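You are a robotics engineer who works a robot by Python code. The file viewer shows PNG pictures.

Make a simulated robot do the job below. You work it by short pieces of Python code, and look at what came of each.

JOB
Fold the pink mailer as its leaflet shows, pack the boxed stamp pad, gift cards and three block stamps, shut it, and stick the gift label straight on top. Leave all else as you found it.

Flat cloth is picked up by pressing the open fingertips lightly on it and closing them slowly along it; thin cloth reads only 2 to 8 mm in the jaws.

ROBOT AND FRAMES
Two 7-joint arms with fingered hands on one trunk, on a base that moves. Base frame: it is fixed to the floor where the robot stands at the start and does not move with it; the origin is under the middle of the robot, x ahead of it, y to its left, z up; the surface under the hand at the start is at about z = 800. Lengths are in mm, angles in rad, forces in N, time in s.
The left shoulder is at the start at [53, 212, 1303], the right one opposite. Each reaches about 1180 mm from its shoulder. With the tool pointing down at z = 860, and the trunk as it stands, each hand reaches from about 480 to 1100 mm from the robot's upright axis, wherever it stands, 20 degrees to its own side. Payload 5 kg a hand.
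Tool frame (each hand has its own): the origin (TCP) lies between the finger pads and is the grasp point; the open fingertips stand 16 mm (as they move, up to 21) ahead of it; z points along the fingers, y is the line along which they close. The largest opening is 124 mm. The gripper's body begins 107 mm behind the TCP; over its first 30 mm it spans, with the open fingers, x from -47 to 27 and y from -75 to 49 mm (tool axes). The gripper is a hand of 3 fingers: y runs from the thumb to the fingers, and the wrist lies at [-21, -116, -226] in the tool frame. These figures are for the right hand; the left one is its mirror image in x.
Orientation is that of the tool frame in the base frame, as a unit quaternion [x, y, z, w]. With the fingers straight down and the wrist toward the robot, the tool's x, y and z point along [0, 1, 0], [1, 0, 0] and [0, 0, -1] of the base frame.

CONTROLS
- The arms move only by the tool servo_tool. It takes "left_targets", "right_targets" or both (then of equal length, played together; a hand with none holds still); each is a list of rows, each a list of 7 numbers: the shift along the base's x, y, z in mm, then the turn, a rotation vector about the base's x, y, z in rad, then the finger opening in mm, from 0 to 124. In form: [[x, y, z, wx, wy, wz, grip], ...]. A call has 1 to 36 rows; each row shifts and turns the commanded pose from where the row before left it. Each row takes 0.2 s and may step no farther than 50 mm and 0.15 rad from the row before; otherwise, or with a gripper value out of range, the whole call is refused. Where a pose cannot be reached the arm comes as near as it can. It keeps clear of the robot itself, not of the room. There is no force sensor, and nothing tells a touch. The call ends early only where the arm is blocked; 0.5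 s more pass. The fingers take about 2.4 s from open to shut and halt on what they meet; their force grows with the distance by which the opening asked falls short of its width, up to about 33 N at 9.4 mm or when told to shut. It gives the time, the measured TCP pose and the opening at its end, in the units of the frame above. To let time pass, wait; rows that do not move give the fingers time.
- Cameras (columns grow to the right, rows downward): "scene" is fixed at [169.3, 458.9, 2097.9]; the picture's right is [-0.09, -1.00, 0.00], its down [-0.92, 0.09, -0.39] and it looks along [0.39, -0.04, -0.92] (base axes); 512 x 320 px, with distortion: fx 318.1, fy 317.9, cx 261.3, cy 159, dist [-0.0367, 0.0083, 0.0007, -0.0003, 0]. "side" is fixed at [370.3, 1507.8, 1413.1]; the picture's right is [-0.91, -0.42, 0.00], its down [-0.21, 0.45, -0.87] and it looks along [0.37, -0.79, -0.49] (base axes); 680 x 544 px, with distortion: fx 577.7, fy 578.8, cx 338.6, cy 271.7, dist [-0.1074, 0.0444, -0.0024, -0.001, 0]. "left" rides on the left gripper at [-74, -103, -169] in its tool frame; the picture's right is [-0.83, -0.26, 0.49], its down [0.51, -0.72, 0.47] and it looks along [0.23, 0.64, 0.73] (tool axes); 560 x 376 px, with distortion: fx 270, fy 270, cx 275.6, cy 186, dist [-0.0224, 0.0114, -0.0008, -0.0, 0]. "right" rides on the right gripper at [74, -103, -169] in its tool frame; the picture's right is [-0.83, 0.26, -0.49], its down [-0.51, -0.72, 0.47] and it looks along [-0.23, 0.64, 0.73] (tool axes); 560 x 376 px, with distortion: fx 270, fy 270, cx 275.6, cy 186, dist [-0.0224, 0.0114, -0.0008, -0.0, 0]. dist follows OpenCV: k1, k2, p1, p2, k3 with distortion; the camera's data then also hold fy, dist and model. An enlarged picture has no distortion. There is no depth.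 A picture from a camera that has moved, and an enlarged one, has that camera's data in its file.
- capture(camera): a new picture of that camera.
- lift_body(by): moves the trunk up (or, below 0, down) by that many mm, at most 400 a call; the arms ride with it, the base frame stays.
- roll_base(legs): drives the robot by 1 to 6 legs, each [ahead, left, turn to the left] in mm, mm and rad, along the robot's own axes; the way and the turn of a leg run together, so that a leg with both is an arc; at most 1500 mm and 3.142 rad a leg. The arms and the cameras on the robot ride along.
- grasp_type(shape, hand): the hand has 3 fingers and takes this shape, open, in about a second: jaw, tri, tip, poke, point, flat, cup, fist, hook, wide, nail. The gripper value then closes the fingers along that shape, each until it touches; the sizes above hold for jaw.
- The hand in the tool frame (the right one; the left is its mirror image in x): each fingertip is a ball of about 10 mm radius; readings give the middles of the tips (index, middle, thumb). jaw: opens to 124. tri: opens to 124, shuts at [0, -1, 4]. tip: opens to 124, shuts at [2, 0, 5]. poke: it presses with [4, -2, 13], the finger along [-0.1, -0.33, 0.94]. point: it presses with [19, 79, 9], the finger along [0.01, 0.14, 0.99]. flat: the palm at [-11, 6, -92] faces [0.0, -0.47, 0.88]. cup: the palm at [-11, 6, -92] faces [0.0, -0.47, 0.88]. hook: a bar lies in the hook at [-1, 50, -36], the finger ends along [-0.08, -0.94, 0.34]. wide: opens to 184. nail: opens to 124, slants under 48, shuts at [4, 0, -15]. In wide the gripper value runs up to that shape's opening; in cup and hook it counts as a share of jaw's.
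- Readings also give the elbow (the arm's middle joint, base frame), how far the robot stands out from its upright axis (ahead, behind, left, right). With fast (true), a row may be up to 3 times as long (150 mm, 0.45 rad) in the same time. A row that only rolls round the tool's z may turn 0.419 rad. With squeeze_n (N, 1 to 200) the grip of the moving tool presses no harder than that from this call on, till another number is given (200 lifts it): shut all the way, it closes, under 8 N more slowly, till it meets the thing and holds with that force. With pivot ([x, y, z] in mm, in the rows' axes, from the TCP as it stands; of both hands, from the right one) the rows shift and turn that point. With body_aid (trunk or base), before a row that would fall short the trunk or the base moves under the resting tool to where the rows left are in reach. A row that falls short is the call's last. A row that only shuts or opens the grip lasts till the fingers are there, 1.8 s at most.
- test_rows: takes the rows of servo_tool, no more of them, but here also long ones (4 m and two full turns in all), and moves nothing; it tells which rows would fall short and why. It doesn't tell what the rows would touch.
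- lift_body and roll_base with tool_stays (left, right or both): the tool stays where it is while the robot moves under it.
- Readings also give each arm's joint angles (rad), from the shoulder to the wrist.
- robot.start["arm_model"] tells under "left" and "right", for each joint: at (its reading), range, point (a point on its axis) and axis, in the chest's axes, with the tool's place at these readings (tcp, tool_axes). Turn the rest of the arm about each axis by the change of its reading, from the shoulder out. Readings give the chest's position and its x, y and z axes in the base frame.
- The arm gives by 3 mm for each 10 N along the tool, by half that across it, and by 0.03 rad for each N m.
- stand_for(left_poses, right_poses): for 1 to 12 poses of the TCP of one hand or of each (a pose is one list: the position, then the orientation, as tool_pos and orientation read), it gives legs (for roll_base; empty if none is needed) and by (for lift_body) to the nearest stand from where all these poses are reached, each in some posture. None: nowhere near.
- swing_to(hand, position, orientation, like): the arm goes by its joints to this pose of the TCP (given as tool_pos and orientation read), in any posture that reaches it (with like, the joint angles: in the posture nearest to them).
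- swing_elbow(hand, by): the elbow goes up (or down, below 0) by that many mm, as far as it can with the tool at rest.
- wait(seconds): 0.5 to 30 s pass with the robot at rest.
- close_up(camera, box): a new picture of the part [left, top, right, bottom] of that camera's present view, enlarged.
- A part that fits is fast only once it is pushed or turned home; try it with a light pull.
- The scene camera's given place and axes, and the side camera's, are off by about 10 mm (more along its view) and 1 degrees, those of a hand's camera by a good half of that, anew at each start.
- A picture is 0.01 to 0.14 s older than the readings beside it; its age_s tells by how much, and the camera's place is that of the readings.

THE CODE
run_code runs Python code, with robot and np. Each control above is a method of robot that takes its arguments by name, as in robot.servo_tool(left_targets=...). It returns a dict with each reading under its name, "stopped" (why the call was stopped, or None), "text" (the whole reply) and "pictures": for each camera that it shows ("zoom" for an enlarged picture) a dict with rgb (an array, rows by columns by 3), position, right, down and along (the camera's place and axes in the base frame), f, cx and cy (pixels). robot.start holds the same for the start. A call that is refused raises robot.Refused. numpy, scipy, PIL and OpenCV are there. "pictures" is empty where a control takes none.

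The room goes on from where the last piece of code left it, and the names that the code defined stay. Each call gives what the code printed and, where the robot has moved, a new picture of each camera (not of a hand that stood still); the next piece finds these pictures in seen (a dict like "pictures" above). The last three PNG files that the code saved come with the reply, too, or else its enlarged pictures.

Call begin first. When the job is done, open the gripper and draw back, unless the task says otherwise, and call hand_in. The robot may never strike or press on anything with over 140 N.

Request:
begin()

```text
The code runs in /workdir/runs/start0.
t: 0.0
left_tool_pos: [657.2, 358.8, 1086.9]
left_orientation: [0.707, 0.708, 0.0, 0.0]
left_finger_gap: 123.5
left_shape: jaw
left_fingertips: [[-8.9, 71.3, 3.3], [14.9, 70.7, 4.4], [0.1, -72.3, 2.5]]
left_joint angles: [0.873, 0.78, -0.098, 2.112, 0.764, -1.761, 0.443]
left_elbow: [253.0, 545.8, 1020.2]
right_tool_pos: [664.2, -197.0, 1068.6]
right_orientation: [0.707, 0.707, 0.001, 0.0]
right_finger_gap: 123.3
right_shape: jaw
right_fingertips: [[8.8, 71.2, 4.3], [-15.8, 71.7, 4.6], [-0.3, -71.3, 2.2]]
right_joint angles: [0.92, 0.288, -0.164, 2.166, 0.297, -2.009, 0.325]
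right_elbow: [326.3, -342.7, 932.6]
trunk travel left (down, up): [-491.0, 72.0]
robot x, y, heading: [1.3, -0.5, -0.0]
stands out: [760.0, 260.0, 641.0, 418.0]
chest position: [34.7, -0.5, 1311.5]
chest axes: [[0.9349, 0.0, -0.355], [0.0, 1.0, 0.0], [0.355, 0.0, 0.9349]]
at 0 s; pictures: scene, right, left, side
```

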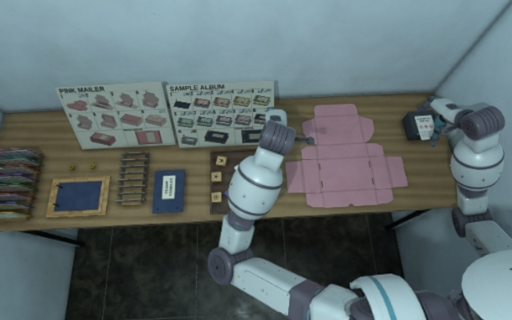

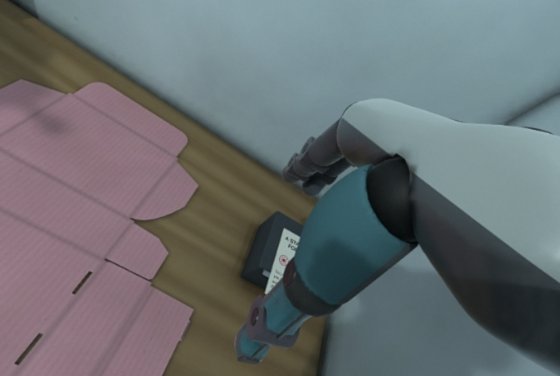

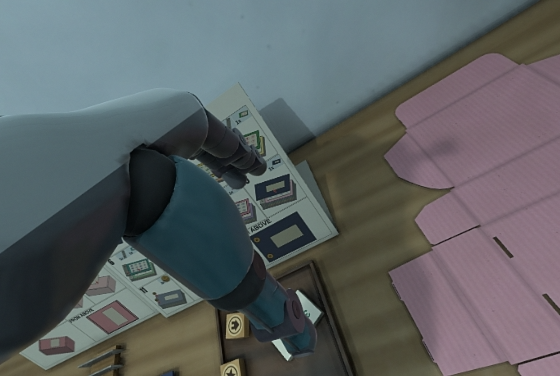

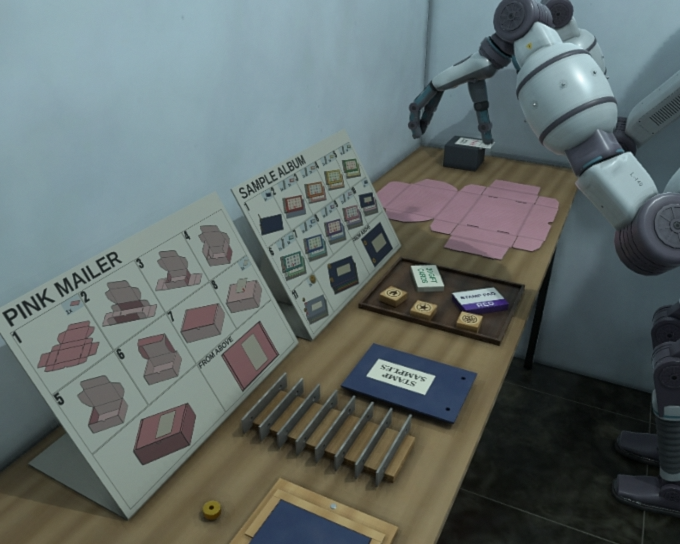

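```python
from PIL import Image
import json
def sv(p,name,scale=1):
    im=Image.fromarray(np.asarray(p['rgb']).astype(np.uint8))
    if scale!=1: im=im.resize((int(im.width*scale),int(im.height*scale)),Image.LANCZOS)
    im.save(name)
r=robot.close_up(camera='side',box=[0,190,300,530]); print(r['text']); sv(r['pictures']['zoom'],'a.png')
r=robot.close_up(camera='scene',box=[50,75,180,155]); sv(r['pictures']['zoom'],'b.png')
r=robot.close_up(camera='scene',box=[270,90,450,220]); sv(r['pictures']['zoom'],'c.png')
print(robot.start.keys()); print(robot.start['arm_model'])
print({k:v for k,v in r['pictures']['zoom'].items() if k!='rgb'})
```

```text
1.53 times; it has an f, cx and cy of its own
dict_keys(['stopped', 'text', 't', 'left_tool_pos', 'left_orientation', 'left_finger_gap', 'left_shape', 'left_fingertips', 'left_joint angles', 'left_elbow', 'right_tool_pos', 'right_orientation', 'right_finger_gap', 'right_shape', 'right_fingertips', 'right_joint angles', 'right_elbow', 'trunk travel left (down, up)', 'robot x, y, heading', 'stands out', 'chest position', 'chest axes', 'pictures', 'arm_model'])
{'left': {'at': [0.87336, 0.77981, -0.09791, 2.11115, 0.76533, -1.76139, 0.44401], 'range': [[-1.15192, 2.96706], [-0.40143, 2.56563], [-2.56563, 2.56563], [0.03491, 2.51327], [-2.86234, 2.86234], [-2.00713, 2.00713], [-3.00197, 3.00197]], 'point': [[20.0, 127.9, 0.0], [20.0, 211.7, 0.0], [98.2, 312.6, -65.5], [305.6, 545.6, -192.7], [379.4, 506.4, -73.2], [473.3, 379.9, 182.4], [519.9, 379.9, 153.1]], 'axis': [[0.0, -1.0, 0.0], [0.6422, 0.0, 0.7665], [-0.5451, -0.7031, 0.4567], [0.4735, -0.7077, -0.5244], [-0.3129, 0.4213, -0.8512], [-0.2289, -0.9033, -0.363], [-0.8458, -0.0001, 0.5335]], 'slides': [False, False, False, False, False, False, False], 'tcp': [661.6, 358.5, 12.6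], 'tool_axes': [[-0.0003, 1.0, -0.0004], [0.9351, 0.0005, 0.3544], [0.3544, -0.0003, -0.9351]]}, 'right': {'at': [0.91926, 0.28746, -0.16493, 2.16543, 0.29583, -2.00887, 0.32533], 'range': [[-1.15192, 2.96706], [-0.40143, 2.56563], [-2.56563, 2.56563], [0.03491, 2.51327], [-2.86234, 2.86234], [-2.00713, 2.00713], [-3.00197, 3.00197]], 'point': [[20.0, -128.0, 0.0], [20.0, -211.7, 0.0], [129.4, -252.4, -83.5], [407.6, -341.7, -251.0], [457.0, -306.1, -118.6], [486.7, -219.3, 167.3], [533.3, -219.3, 138.0]], 'axis': [[0.0, -1.0, 0.0], [-0.6064, 0.0, -0.7952], [0.7625, -0.2836, -0.5815], [-0.1229, -0.9459, 0.3001], [0.0989, 0.2893, 0.9521], [0.1704, -0.9476, 0.2702], [0.8458, 0.0, -0.5334]], 'slides': [False, False, False, False, False, False, False], 'tcp': [675.0, -197.9, -2.5], 'tool_axes': [[0.0001, 1.0, 0.0002], [0.9351, -0.0002, 0.3545], [0.3545, 0.0002, -0.9351]]}}
{'position': array([ 169.3,  458.9, 2097.9]), 'right': array([-0.0923, -0.9957,  0.    ]), 'down': array([-0.9181,  0.0851, -0.387 ]), 'along': array([ 0.3853, -0.0357, -0.9221]), 'f': 771.3, 'cx': 13.2, 'cy': 170.0, 'age_s': 0.028}
at 0 s; pictures: a.png, b.png, c.png
```

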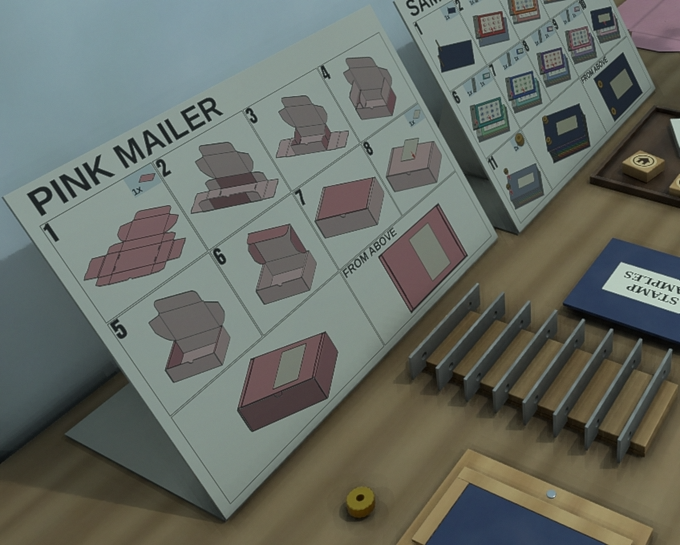

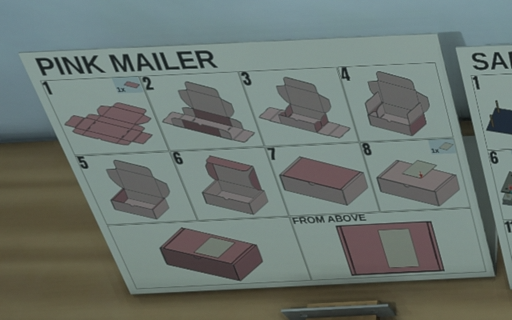

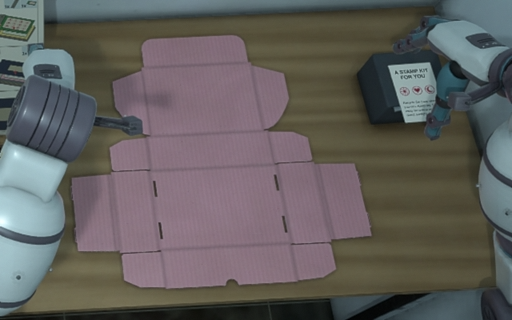

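```python
def cu(cam,box,name,scale=1):
    r=robot.close_up(camera=cam,box=box); sv(r['pictures']['zoom'],name,scale); return r['pictures']['zoom']
cu('side',[20,270,170,390],'a.png',1.5)
cu('side',[140,210,280,322],'b.png',1.5)
cu('side',[60,320,200,432],'c.png',1.5)
```

```text
at 0 s; pictures: a.png, b.png, c.png
```

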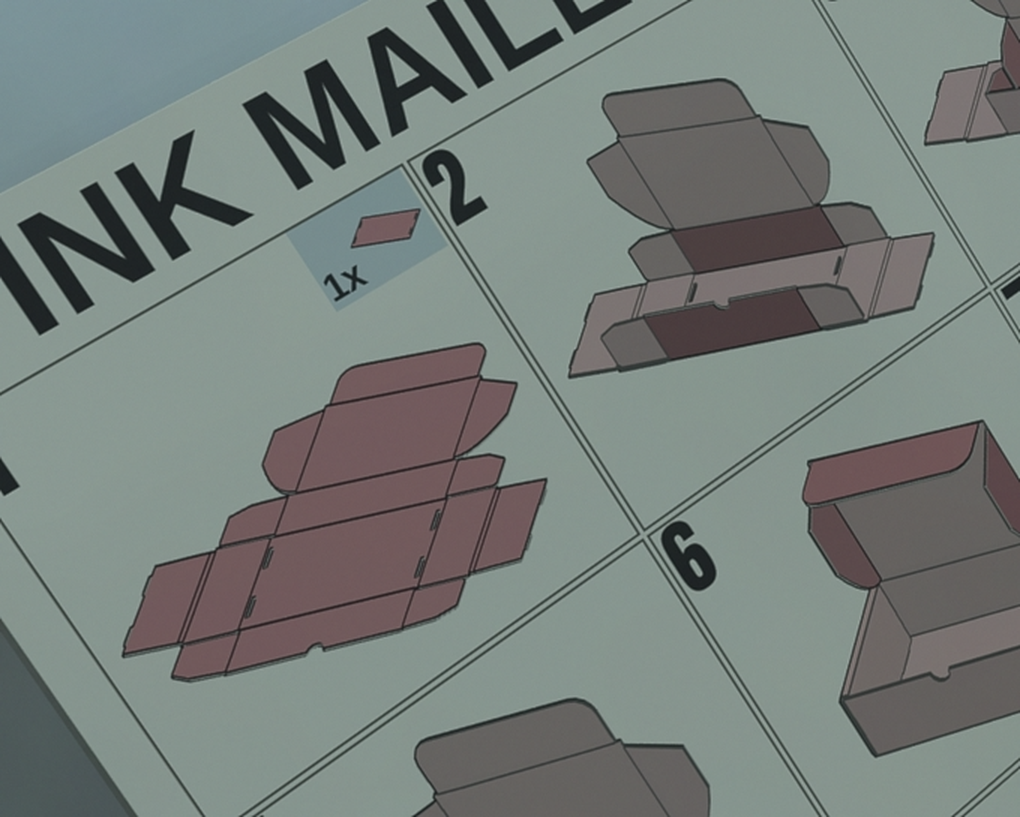

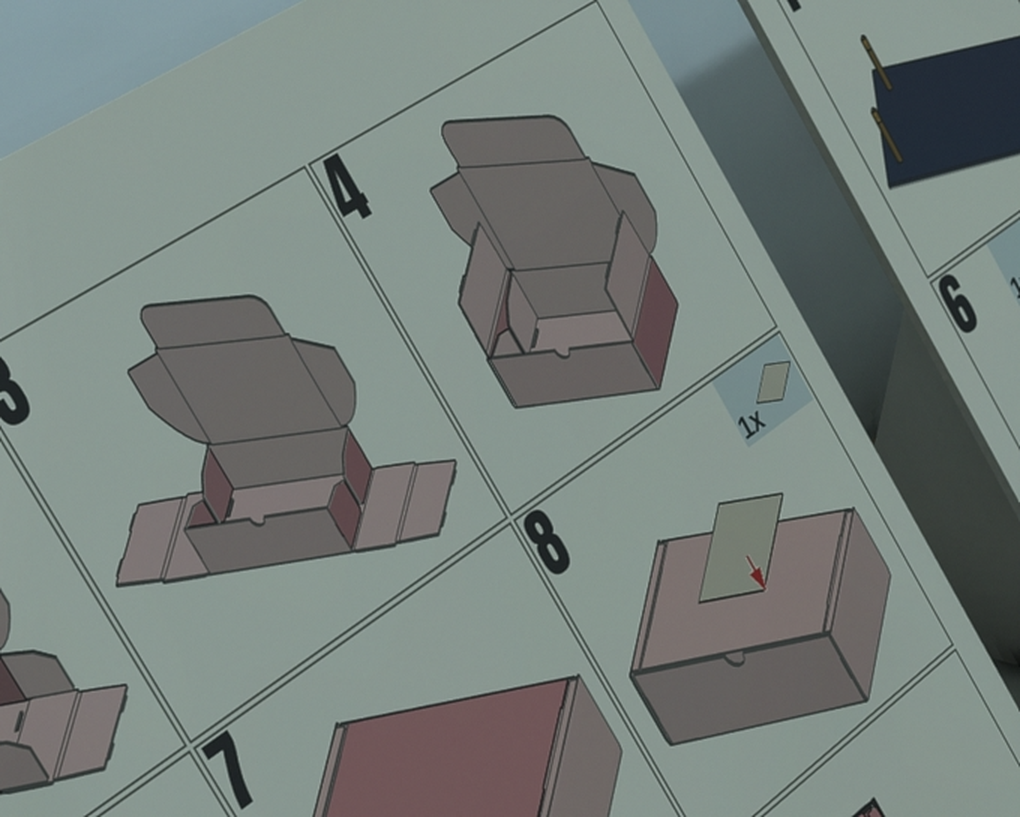

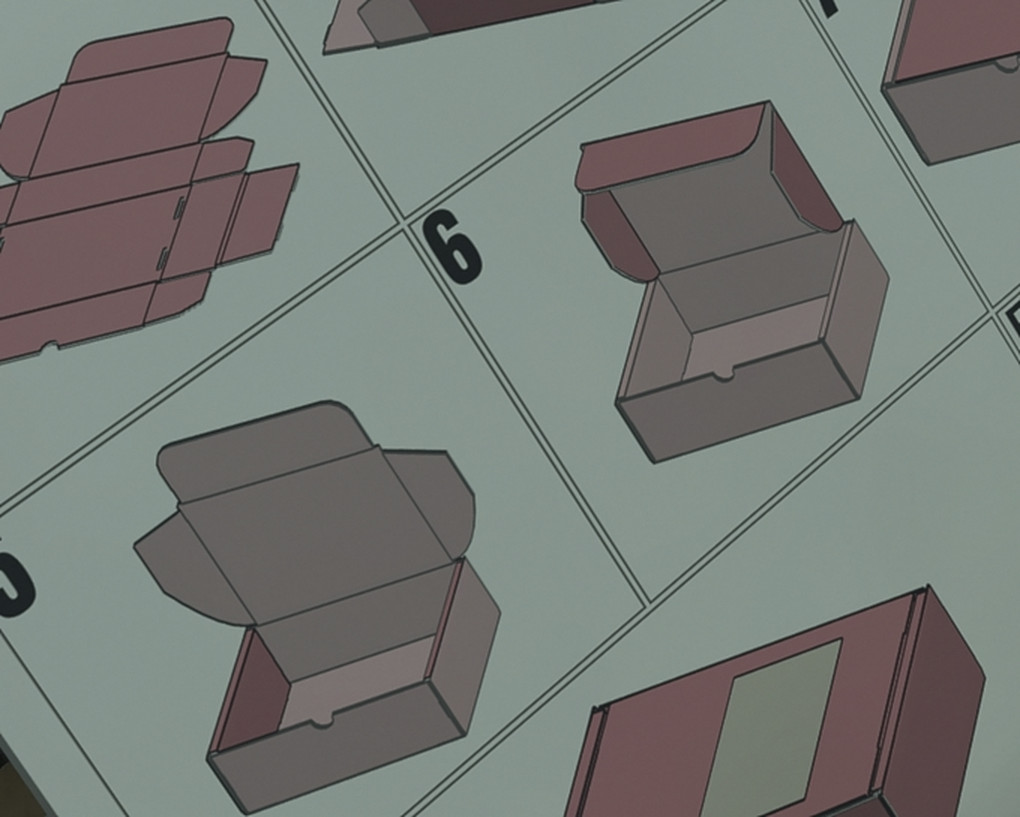

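```python
cu('scene',[55,88,125,132],'a.png',2)
cu('scene',[105,85,175,129],'b.png',2)
cu('side',[160,275,300,400],'c.png',1.5)
```

```text
at 0 s; pictures: a.png, b.png, c.png
```

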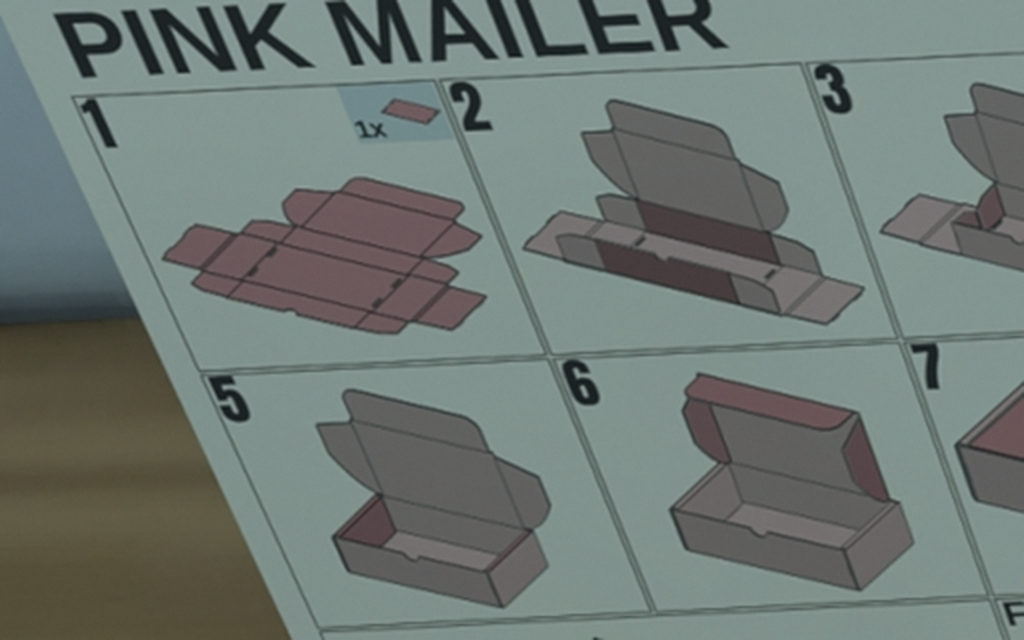

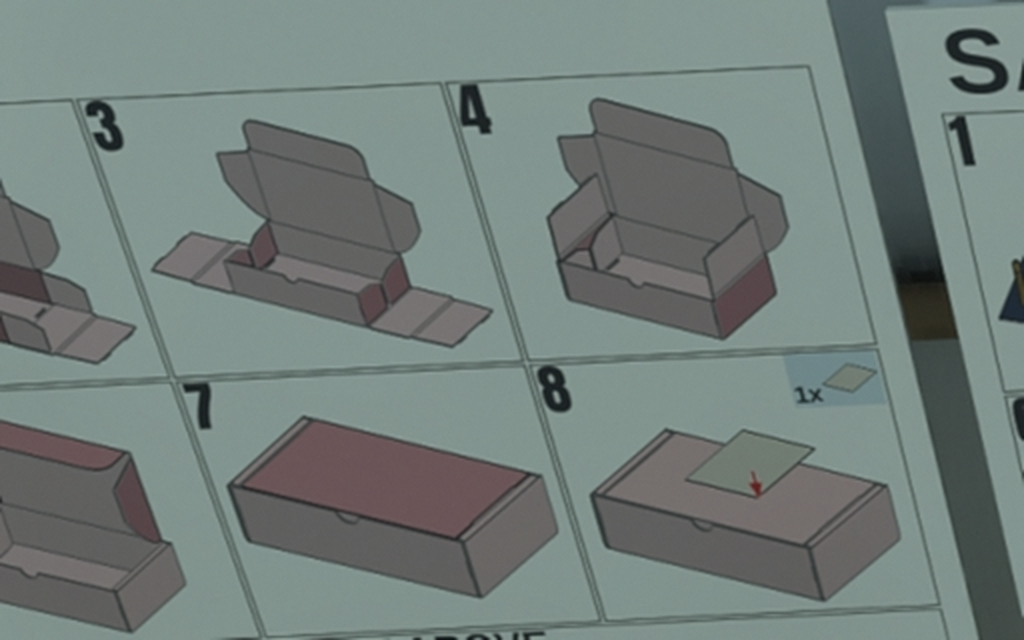

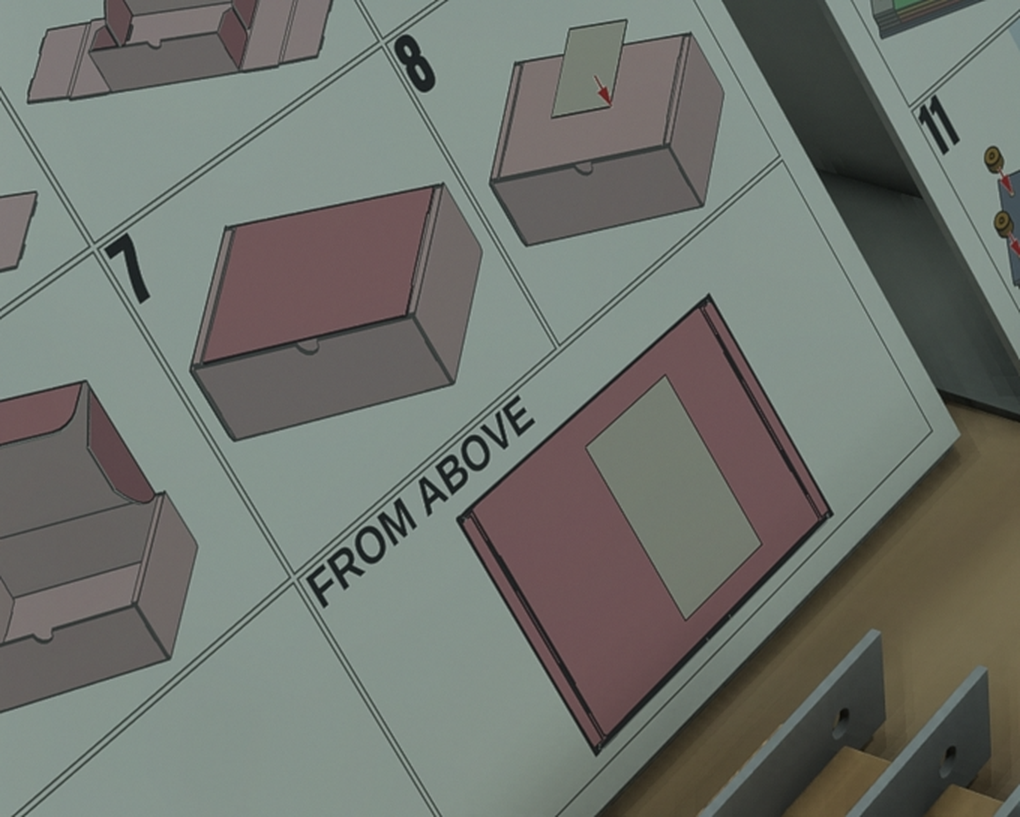

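```python
import cv2
from scipy.spatial.transform import Rotation as Rot
DIST={'scene':[-0.0367,0.0083,0.0007,-0.0003,0],'side':[-0.1074,0.0444,-0.0024,-0.001,0],'left':[-0.0224,0.0114,-0.0008,0,0],'right':[-0.0224,0.0114,-0.0008,0,0]}
def ray(p,u,v):
    if 'dist' in p and p['dist'] is not None:
        K=np.array([[p['f'],0,p['cx']],[0,p.get('fy',p['f']),p['cy']],[0,0,1.]])
        x,y=cv2.undistortPoints(np.array([[[u,v]]],float),K,np.array(p['dist'],float))[0,0]
    else:
        x=(u-p['cx'])/p['f']; y=(v-p['cy'])/p['f']
    d=x*np.array(p['right'])+y*np.array(p['down'])+np.array(p['along'])
    return np.array(p['position'],float),d/np.linalg.norm(d)
def onz(p,u,v,z=800):
    o,d=ray(p,u,v); return o+d*(z-o[2])/d[2]
def proj(p,P):
    q=np.array(P,float)-np.array(p['position'])
    x=q@np.array(p['right'])/(q@np.array(p['along'])); y=q@np.array(p['down'])/(q@np.array(p['along']))
    if 'dist' in p and p['dist'] is not None:
        k1,k2,p1,p2,k3=p['dist']; r2=x*x+y*y; f=1+k1*r2+k2*r2*r2
        x,y=x*f+2*p1*x*y+p2*(r2+2*x*x), y*f+p1*(r2+2*y*y)+2*p2*x*y
    return np.array([p['cx']+p['f']*x,p['cy']+p.get('fy',p['f'])*y])
def tri(obs):
    A=np.zeros((3,3));b=np.zeros(3)
    for p,u,v in obs:
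        o,d=ray(p,u,v); M=np.eye(3)-np.outer(d,d); A+=M;b+=M@o
    X=np.linalg.solve(A,b)
    res=[]
    for p,u,v in obs:
        o,d=ray(p,u,v); res.append(np.linalg.norm((np.eye(3)-np.outer(d,d))@(X-o)))
    return X,np.round(res,1)
np.set_printoptions(precision=2,suppress=True,linewidth=160)
print({k:v for k,v in robot.start['pictures']['scene'].items() if k!='rgb'})
p1=cu('scene',[278,95,418,215],'a.png',2.5)
p2=cu('side',[350,165,580,349],'b.png',1.5)
p3=cu('scene',[395,95,475,150],'c.png',2)
print(p1['rgb'].shape,p2['rgb'].shape,p3['rgb'].shape)
```

```text
{'position': array([ 169.3,  458.9, 2097.9]), 'right': array([-0.09, -1.  ,  0.  ]), 'down': array([-0.92,  0.09, -0.39]), 'along': array([ 0.39, -0.04, -0.92]), 'f': 318.1, 'cx': 261.3, 'cy': 159.0, 'fy': 317.9, 'dist': array([-0.04,  0.01,  0.  , -0.  ,  0.  ]), 'model': 'radial', 'age_s': 0.028}
(320, 512, 3) (545, 680, 3) (320, 512, 3)
at 0 s; pictures: a.png, b.png, c.png
```

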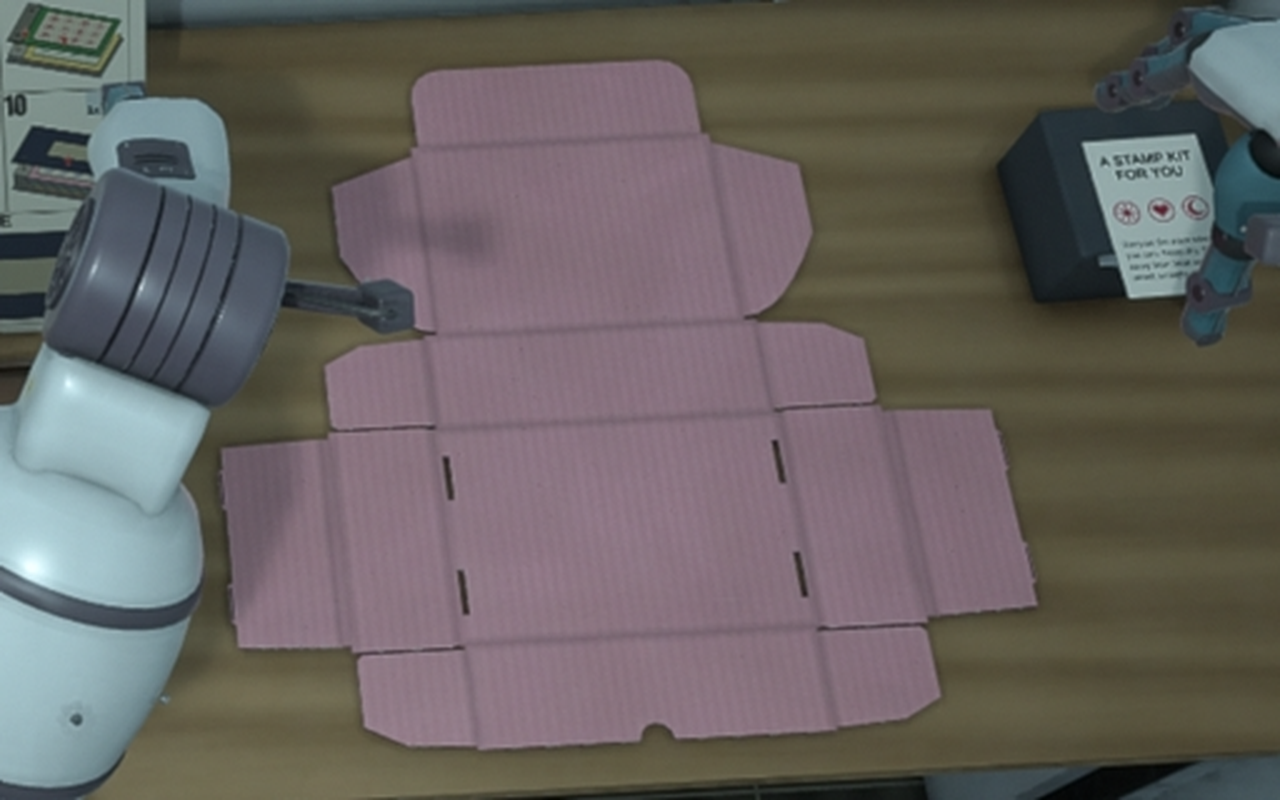

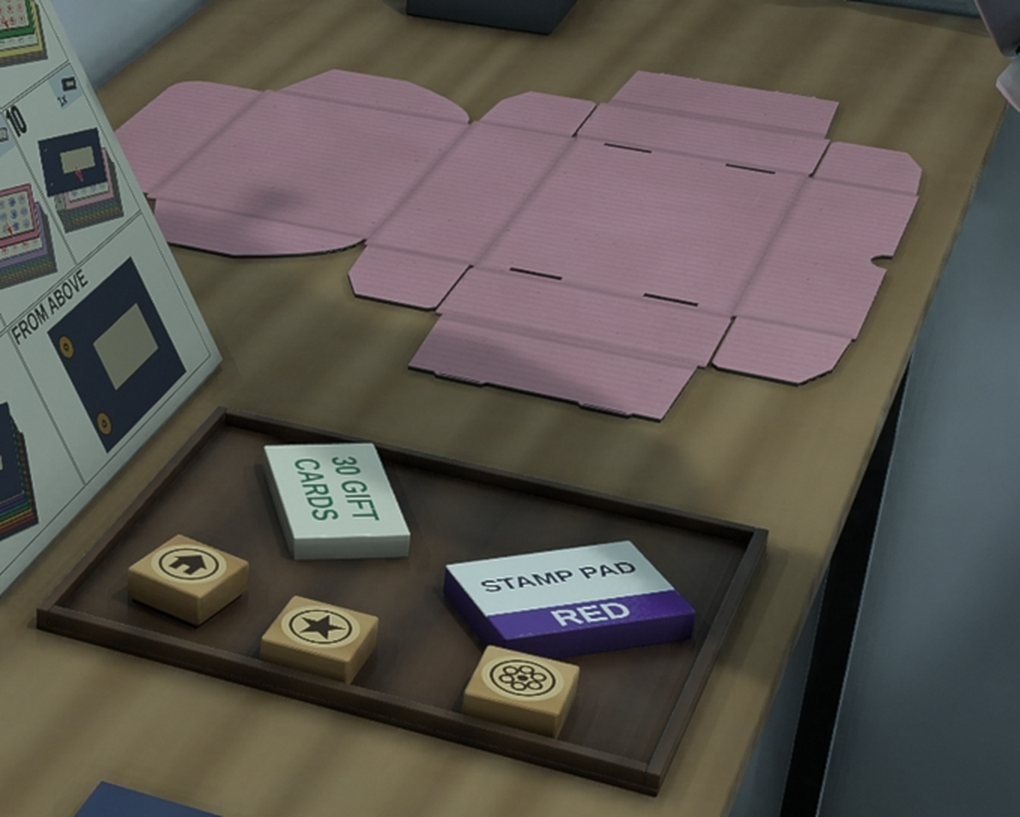

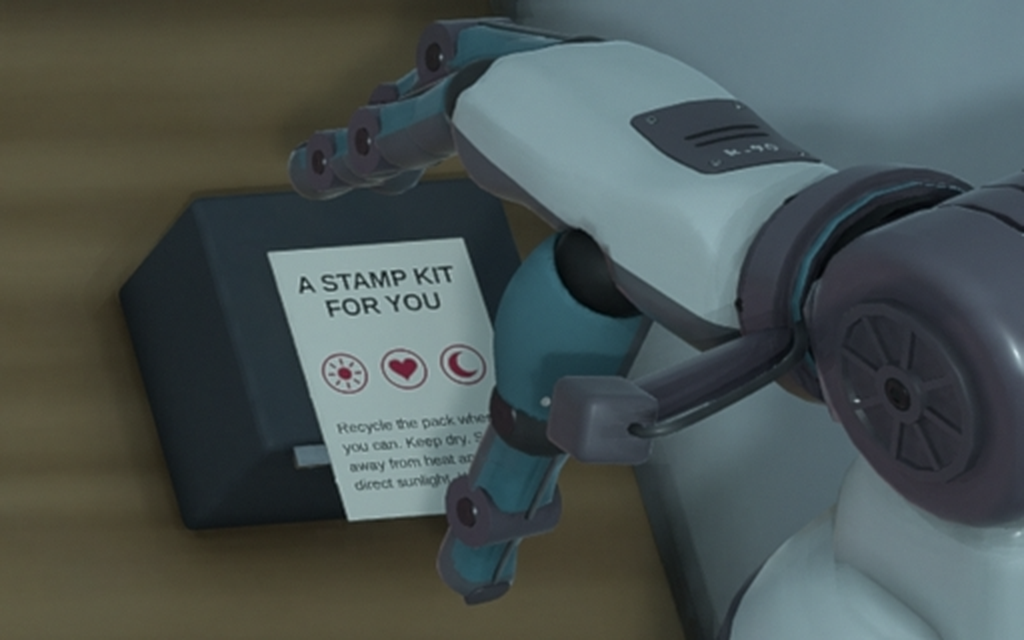

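```python
def S(u,v,s): return ((u+0.5)/s-0.5,(v+0.5)/s-0.5)
pts={'baseBL':((437,428),(472,266)),'baseBR':((776,410),(575,136)),'baseFL':((465,648),(735,317)),'baseFR':((818,629),(812,176)),
'notch':((656,724),(872,260)),'lidL':((437,334),(366,241)),'lidR':((757,319),(470,122)),'innerLB':((222,449),(409,368)),'innerLF':((238,647),(661,419)),
'innerRB':((991,409),(637,71)),'innerRF':((1037,605),(838,101)),'frontL':((478,749),(853,340)),'frontR':((836,730),(918,196))}
for k,(a,b) in pts.items():
    X,res=tri([(p1,*S(*a,2.5)),(p2,*S(*b,1.5))])
    print(k,onz(p1,*S(*a,2.5),802),onz(p2,*S(*b,1.5),802),X,res)
for k,a in {'tuckL':(412,150),'tuckR':(708,135),'tuckTip':(550,64),'lflapL':(333,188),'lflapR':(798,163),'lflapR2':(812,230),'earBL':(330,431),'earBR':(876,404),'earFL':(357,658),'earFR':(927,626),'slotBL1':(446,456),'slotBL2':(451,499),'slotFL1':(461,570),'slotFL2':(466,614),'slotBR1':(775,440),'slotBR2':(782,482),'slotFR1':(797,552),'slotFR2':(804,596),'rollL1':(350,648),'rollL2':(338,648),'rollR1':(918,622),'rollR2':(930,617),'tedge1':(400,793),'tedge2':(1200,757),'tback':(450,14),'tback2':(700,3)}.items():
    print(k,onz(p1,*S(*a,2.5),802))
```

```text
baseBL [687.49 159.33 802.  ] [651.86 184.93 802.  ] [672.61 158.75 795.61] [16.2 16.2]
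baseBR [679.44 -69.66 802.  ] [642.58 -39.47 802.  ] [663.78 -70.12 795.78] [16.9 16.9]
baseFL [534.42 166.09 802.  ] [502.15 189.44 802.  ] [519.66 166.22 795.89] [15.9 15.9]
baseFR [526.   -62.33 802.  ] [493.35 -35.59 802.  ] [510.92 -62.37 796.09] [16.1 16.1]
notch [473.91  54.12 802.  ] [442.99  78.87 802.  ] [459.35  54.21 795.65] [15.6 15.6]
lidL [756.33 148.13 802.  ] [717.65 176.87 802.  ] [741.12 147.08 794.68] [16.9 16.9]
lidR [747.34 -71.85 802.  ] [710.57 -34.81 802.  ] [734.1  -73.98 792.42] [16. 16.]
innerLB [685.7  304.56 802.  ] [649.23 325.96 802.  ] [669.96 304.14 796.57] [16.6 16.6]
innerLF [548.52 311.   802.  ] [515.91 327.26 802.  ] [532.99 311.59 798.62] [15.9 15.9]
innerRB [ 666.82 -213.75  802.  ] [ 630.49 -176.18  802.  ] [ 652.22 -215.42  793.5 ] [16.7 16.7]
innerRF [ 528.84 -207.12  802.  ] [ 496.79 -175.71  802.  ] [ 514.37 -207.99  794.91] [15.8 15.8]
frontL [468.37 168.91 802.  ] [438.81 191.5  802.  ] [454.48 169.17 795.61] [15. 15.]
frontR [459.59 -58.29 802.  ] [429.61 -30.52 802.  ] [445.52 -58.81 794.8 ] [15.3 15.3]
tuckL [900.64 142.57 802.  ]
tuckR [893.34 -69.03 802.  ]
tuckTip [962.04  32.16 802.  ]
lflapL [875.39 202.71 802.  ]
lflapR [ 865.  -127.6  802. ]
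lflapR2 [ 811.49 -125.16  802.  ]
earBL [691.95 231.   802.  ]
earBR [ 677.55 -137.65  802.  ]
earFL [534.22 236.05 802.  ]
earFR [ 521.5  -132.72  802.  ]
slotBL1 [666.93 156.62 802.  ]
slotBL2 [636.34 158.31 802.  ]
slotFL1 [586.83 159.91 802.  ]
slotFL2 [556.91 161.65 802.  ]
slotBR1 [658.05 -64.13 802.  ]
slotBR2 [628.01 -62.03 802.  ]
slotFR1 [578.83 -60.78 802.  ]
slotFR2 [548.75 -58.45 802.  ]
rollL1 [541.23 239.54 802.  ]
rollL2 [541.94 247.21 802.  ]
rollR1 [ 524.68 -127.62  802.  ]
rollR2 [ 527.27 -136.17  802.  ]
tedge1 [445.2 222.1 802. ]
tedge2 [ 421.43 -281.99  802.  ]
tback [1010.95   97.11  802.  ]
tback2 [1003.47  -86.65  802.  ]
at 0 s; pictures: none, as the robot has not moved
```

```python
ps=robot.start['pictures']
for k,a in {'corner':(436,92),'tFR':(470,205),'tFL':(0,232),'leafR':(277,143),'leafR2':(180,148),'trayFL':(211,213),'trayBL':(211,152)}.items(): print(k,onz(ps['scene'],*a,800))
for k,a in {'corner':(421,146),'tFR':(576,169),'trayBR':(401,258),'trayFR':(523,285),'trayFL':(498,343),'trayBL':(359,305),'leaf':(400,247)}.items(): print(k,onz(ps['side'],*a,800))
pl=cu('left',[340,40,560,376],'a.png',2)
pr=cu('right',[0,60,260,376],'b.png',2)
pc=cu('scene',[380,60,512,260],'c.png',2)
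```

```text
corner [ 989.04 -480.93  800.  ]
tFR [ 420.09 -451.89  800.  ]
tFL [ 486.73 1510.45  800.  ]
leafR [783.25 330.72 800.  ]
leafR2 [798.96 767.99 800.  ]
trayFL [489.52 638.18 800.  ]
trayBL [766.22 629.38 800.  ]
corner [ 937.7  -403.02  800.  ]
tFR [ 412.01 -397.49  800.  ]
trayBR [723.86 413.08 800.  ]
trayFR [451.61 417.76 800.  ]
trayFL [458.92 642.14 800.  ]
trayBL [733.35 630.92 800.  ]
leaf [744.1  362.94 800.  ]
at 0 s; pictures: a.png, b.png, c.png
```

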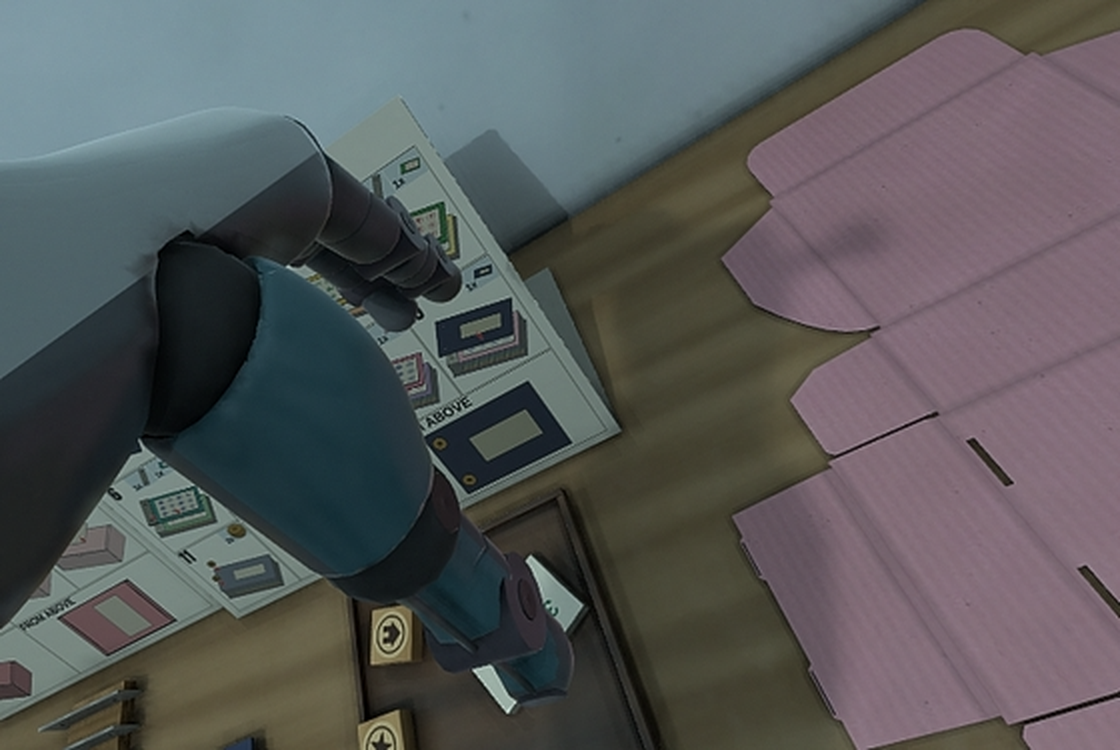

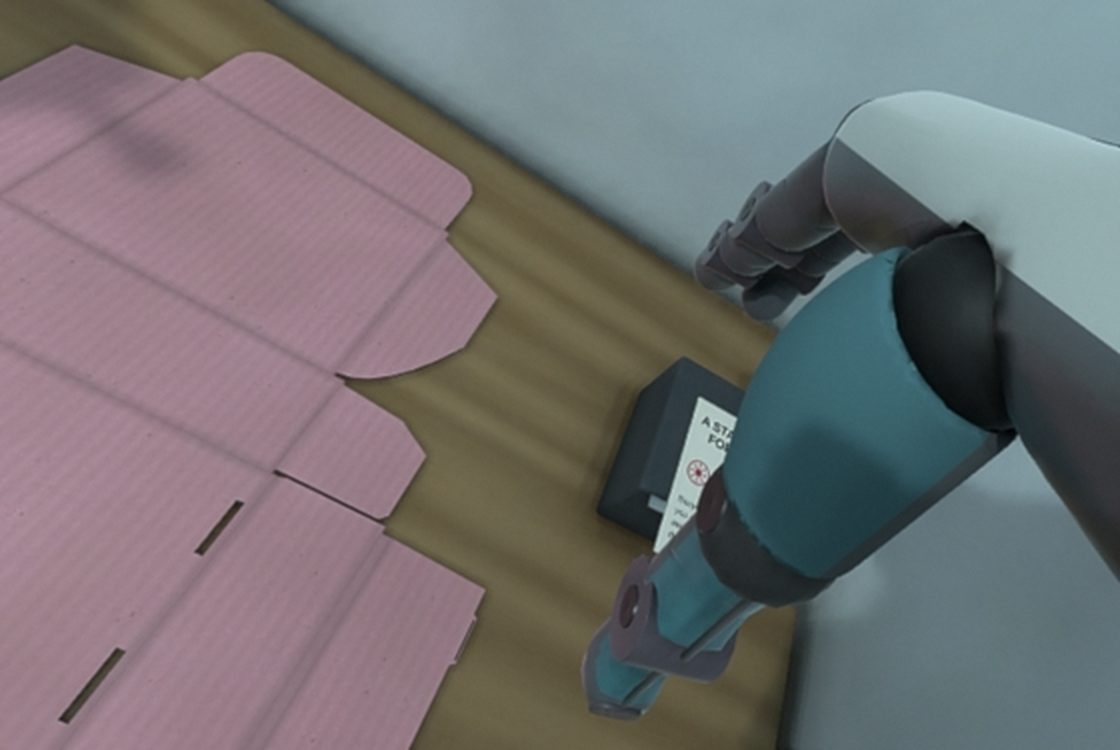

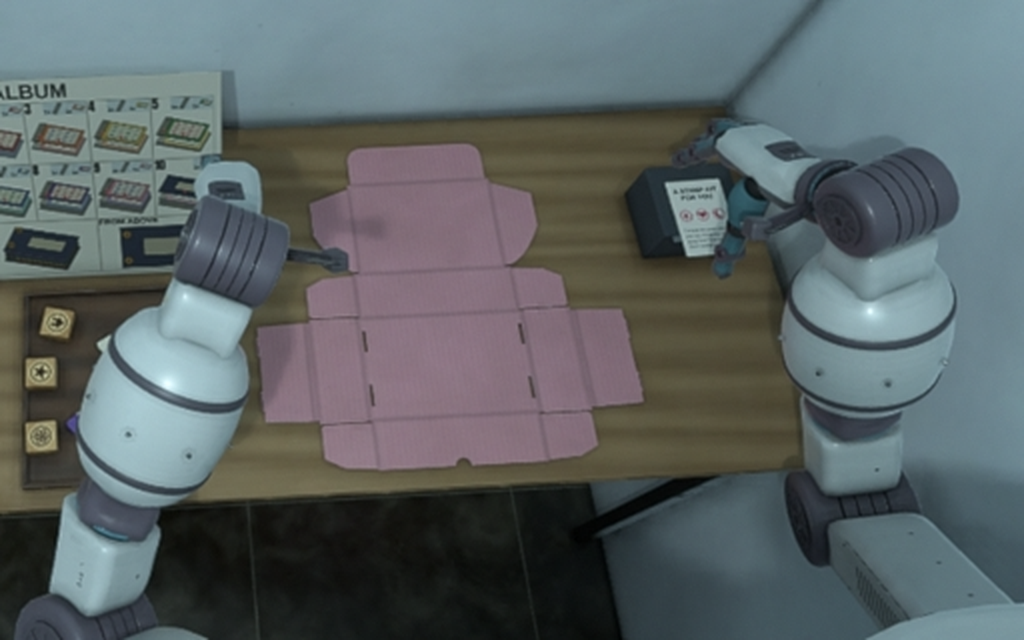

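```python
lib=r'''
ST={}
def upd(r):
    for k,v in r.items():
        if k not in('pictures','text','arm_model'): ST[k]=v
    if r.get('stopped'): print('STOPPED:',r['stopped'])
    return r
def pos(h): return np.array(ST[h+'_tool_pos'],float)
def rot(h): return Rot.from_quat(ST[h+'_orientation'])
def gap(h): return ST[h+'_finger_gap']
def tips(h): return pos(h)+rot(h).apply(np.array(ST[h+'_fingertips'],float))
RD=Rot.from_matrix(np.array([[0,1,0],[1,0,0],[0,0,-1.]]).T)
def Rz(a): return Rot.from_euler('z',a,degrees=True)
def Ry(a): return Rot.from_euler('y',a,degrees=True)
def Rx(a): return Rot.from_euler('x',a,degrees=True)
def show(hs=('left','right')):
    for h in hs:
        M=rot(h).as_matrix()
        print(h,'p',pos(h),'y',M[:,1],'z',M[:,2],'gap',gap(h),ST[h+'_shape'],'elb',np.array(ST[h+'_elbow']),'q',np.array(ST[h+'_joint angles']))
    print('t',ST['t'],'out',ST['stands out'],'base',ST['robot x, y, heading'],'chest',ST['chest position'])
CMD={}
def sync(h,g=None):
    CMD[h]=[pos(h),rot(h),(CMD[h][2] if (g is None and h in CMD) else (g if g is not None else 124))]
def mkrows(start,wps,step=30,astep=0.12,ns=None):
    p,R,g=start; rows=[]; cnt=[]
    for i,w in enumerate(wps):
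        p2=p if w[0] is None else np.array(w[0],float); R2=R if (len(w)<2 or w[1] is None) else w[1]; g2=g if (len(w)<3 or w[2] is None) else w[2]
        dv=(R2*R.inv()).as_rotvec(); dp=p2-p
        n=max(1,int(np.ceil(np.linalg.norm(dp)/step-1e-6)),int(np.ceil(np.linalg.norm(dv)/astep-1e-6)))
        if ns is not None: n=ns[i]
        for k in range(n): rows.append([float(x) for x in list(dp/n)+list(dv/n)+[g+(g2-g)*(k+1)/n]])
        cnt.append(n); p,R,g=p2,R2,g2
    return rows,cnt,[p,R,g]
def path(L=None,R=None,step=30,astep=0.12,test=False,**kw):
    W={h:w for h,w in(('left',L),('right',R)) if w is not None}
    out={h:mkrows(CMD[h],w,step,astep) for h,w in W.items()}
    if len(W)==2:
        assert len(L)==len(R)
        ns=[max(a,b) for a,b in zip(out['left'][1],out['right'][1])]
        out={h:mkrows(CMD[h],w,step,astep,ns) for h,w in W.items()}
    n=len(next(iter(out.values()))[0])
    if test:
        out={h:mkrows(CMD[h],w,1e9,3.0) for h,w in W.items()}
        r=robot.test_rows(**{h+'_targets':o[0] for h,o in out.items()}); print(r['text']); return r
    for i in range(0,n,36):
        r=upd(robot.servo_tool(**{h+'_targets':o[0][i:i+36] for h,o in out.items()},**kw))
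        if r.get('stopped'):
            print(r['text'][:600])
            for h in W: sync(h,out[h][0][min(i+35,n-1)][6])
            return False
    for h in W:
        CMD[h]=out[h][2]
        e=pos(h)-CMD[h][0]; ea=(rot(h)*CMD[h][1].inv()).as_rotvec()
        if np.linalg.norm(e)>2.5 or np.linalg.norm(ea)>0.02: print('  err',h,e,ea)
    return True
def mv(h,p=None,R=None,g=None,**kw):
    return path(**{('L' if h=='left' else 'R'):[(p,R,g)]},**kw)
def pth(h,wps,**kw): return path(**{('L' if h=='left' else 'R'):wps},**kw)
def rel(h,d,**kw): return mv(h,CMD[h][0]+np.array(d,float),**kw)
def cap(c):
    r=robot.capture(camera=c); return r['pictures'][c]
'''
open('lib1.py','w').write(lib); exec(lib)
upd(robot.start); sync('left'); sync('right')
VIEWS=[]
def addview(h):
    p=cap(h); VIEWS.append((h,p,pos(h),rot(h))); return p
addview('left'); addview('right')
mv('left',[640,250,1000],RD); addview('left')
mv('right',[620,-130,1000],RD); addview('right')
show()
```

```text
left p [ 640.   248.6 1000.1] y [1. 0. 0.] z [ 0.  0. -1.] gap 123.5 jaw elb [246.9 497.2 966.5] q [ 0.79  0.66 -0.28  2.2   0.55 -1.72  0.58]
right p [ 620.4 -132.2  999.5] y [1. 0. 0.] z [ 0.  0. -1.] gap 123.6 jaw elb [ 267.3 -315.   886.6] q [ 0.77  0.24 -0.29  2.25  0.16 -1.94  0.41]
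t 2.8 out [736.0, 260.0, 589.0, 394.0] base [1.3, -0.5, -0.0] chest [34.6, -0.4, 1311.5]
at 3 s; pictures: scene, right, left, side
```

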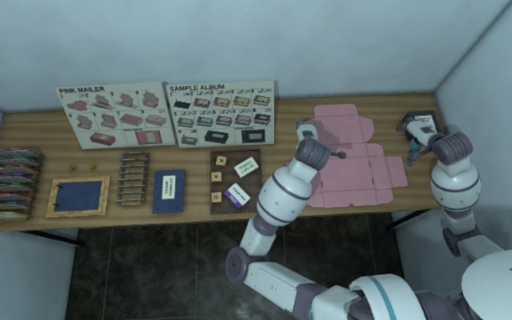

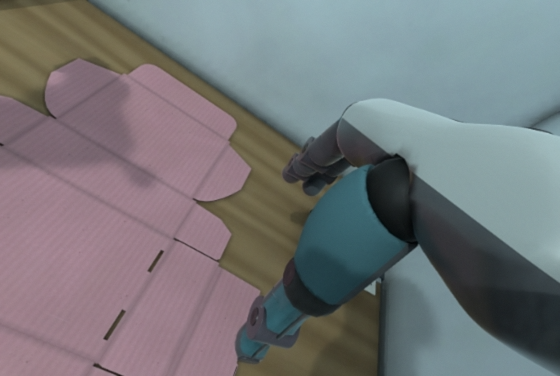

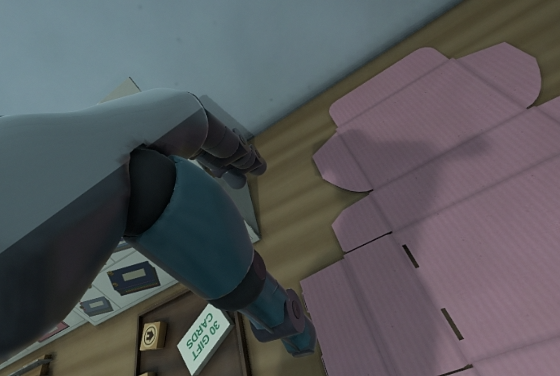

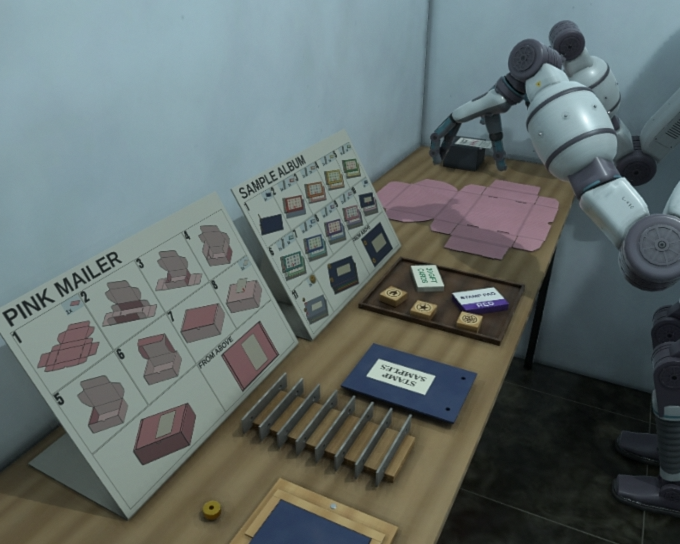

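```python
mv('right',[600,-130,1040],Ry(-10)*RD)
mv('left',[590,200,1010],Rz(-35)*RD); addview('left')
mv('left',[600,230,950],Rz(20)*RD); addview('left')
mv('left',[560,150,960],Rz(-10)*Ry(5)*RD); addview('left')
show(['left'])
mv('left',[600,400,1050],Rz(0)*RD); addview('left')
mv('right',[560,-60,1000],Rz(0)*RD); addview('right')
mv('right',[600,-20,980],Rz(30)*RD); addview('right')
show(['right'])
mv('right',[620,-100,960],Rz(-20)*RD); addview('right')
mv('right',[680,-60,1000],Rz(10)*Ry(8)*RD); addview('right')
show()
```

```text
err left [ 2.2 -0.5  2.7] [ 0.01 -0.01 -0.  ]
left p [561.9 149.4 960. ] y [ 0.98 -0.17 -0.09] z [-0.09  0.01 -1.  ] gap 123.5 jaw elb [235.7 459.6 934.4] q [ 0.74  0.57 -0.43  2.33  0.52 -1.81  0.58]
t 9.2 out [689.0, 260.0, 548.0, 406.0] base [1.3, -0.5, -0.0] chest [34.7, -0.4, 1311.5]
STOPPED: stopped in row 3 (right hand): the arm was blocked; the commanded pose is now the measured one
t: 13.0
left_tool_pos: [599.5, 401.3, 1050.5]
left_orientation: [0.707, 0.707, 0.0, -0.003]
left_finger_gap: 124.0
left_shape: jaw
left_fingertips: [[-8.9, 71.3, 3.3], [14.9, 70.7, 4.4], [0.1, -72.3, 2.5]]
left_joint angles: [0.613, 0.855, 0.093, 2.204, 0.82, -1.674, 0.408]
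left_elbow: [164.7, 576.4, 1011.9]
right_tool_pos: [560.8, -59.0, 1000.5]
right_orientation: [0.708, 0.706, 0.0, 0.003]
right_finger_gap: 123.7
right_shape: jaw
right_fingertips: [[8.8, 71.2, 4.3], [-15.8, 71.7, 4.6], [-0.3, -71.3, 2.2]]
right_joint angles: [0.852, 0.353, -0.602, 2.358, 0.208, -2.014, 0.754]
right_elbow: [2
STOPPED: stopped in row 4 (right hand): the arm was blocked; the commanded pose is now the measured one
t: 15.0
left_tool_pos: [598.6, 404.9, 1049.6]
left_orientation: [0.706, 0.708, -0.001, -0.002]
left_finger_gap: 124.0
left_shape: jaw
left_fingertips: [[-8.9, 71.3, 3.3], [14.9, 70.7, 4.4], [0.1, -72.3, 2.5]]
left_joint angles: [0.609, 0.853, 0.093, 2.203, 0.819, -1.672, 0.407]
left_elbow: [164.5, 579.7, 1011.6]
right_tool_pos: [575.1, -29.9, 992.5]
right_orientation: [0.61, 0.793, -0.001, 0.0]
right_finger_gap: 123.7
right_shape: jaw
right_fingertips: [[8.8, 71.2, 4.3], [-15.8, 71.7, 4.6], [-0.3, -71.3, 2.2]]
right_joint angles: [0.831, 0.318, -0.555, 2.295, 0.321, -1.881, 0.524]
right_elbow:
right p [575.1 -29.9 992.5] y [ 0.97  0.26 -0.  ] z [-0. -0. -1.] gap 123.7 jaw elb [ 287.2 -341.6  907.1] q [ 0.83  0.32 -0.56  2.29  0.32 -1.88  0.52]
t 15.0 out [696.0, 260.0, 671.0, 428.0] base [4.4, 0.5, 0.004] chest [33.9, 3.5, 1312.0]
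left p [ 599.3  404.1 1050.7] y [ 1.  0. -0.] z [-0.  0. -1.] gap 124.0 jaw elb [ 164.5  579.7 1011.6] q [ 0.61  0.85  0.09  2.2   0.82 -1.67  0.41]
right p [680.4 -60.7 999.8] y [ 0.98  0.17 -0.14] z [-0.14 -0.03 -0.99] gap 123.7 jaw elb [ 354.1 -319.9  948.4] q [ 0.99  0.26 -0.47  1.98  0.39 -1.92  0.46]
t 18.2 out [785.0, 260.0, 670.0, 401.0] base [4.5, 0.6, 0.004] chest [34.0, 1.1, 1310.9]
at 18 s; pictures: scene, right, left, side
```

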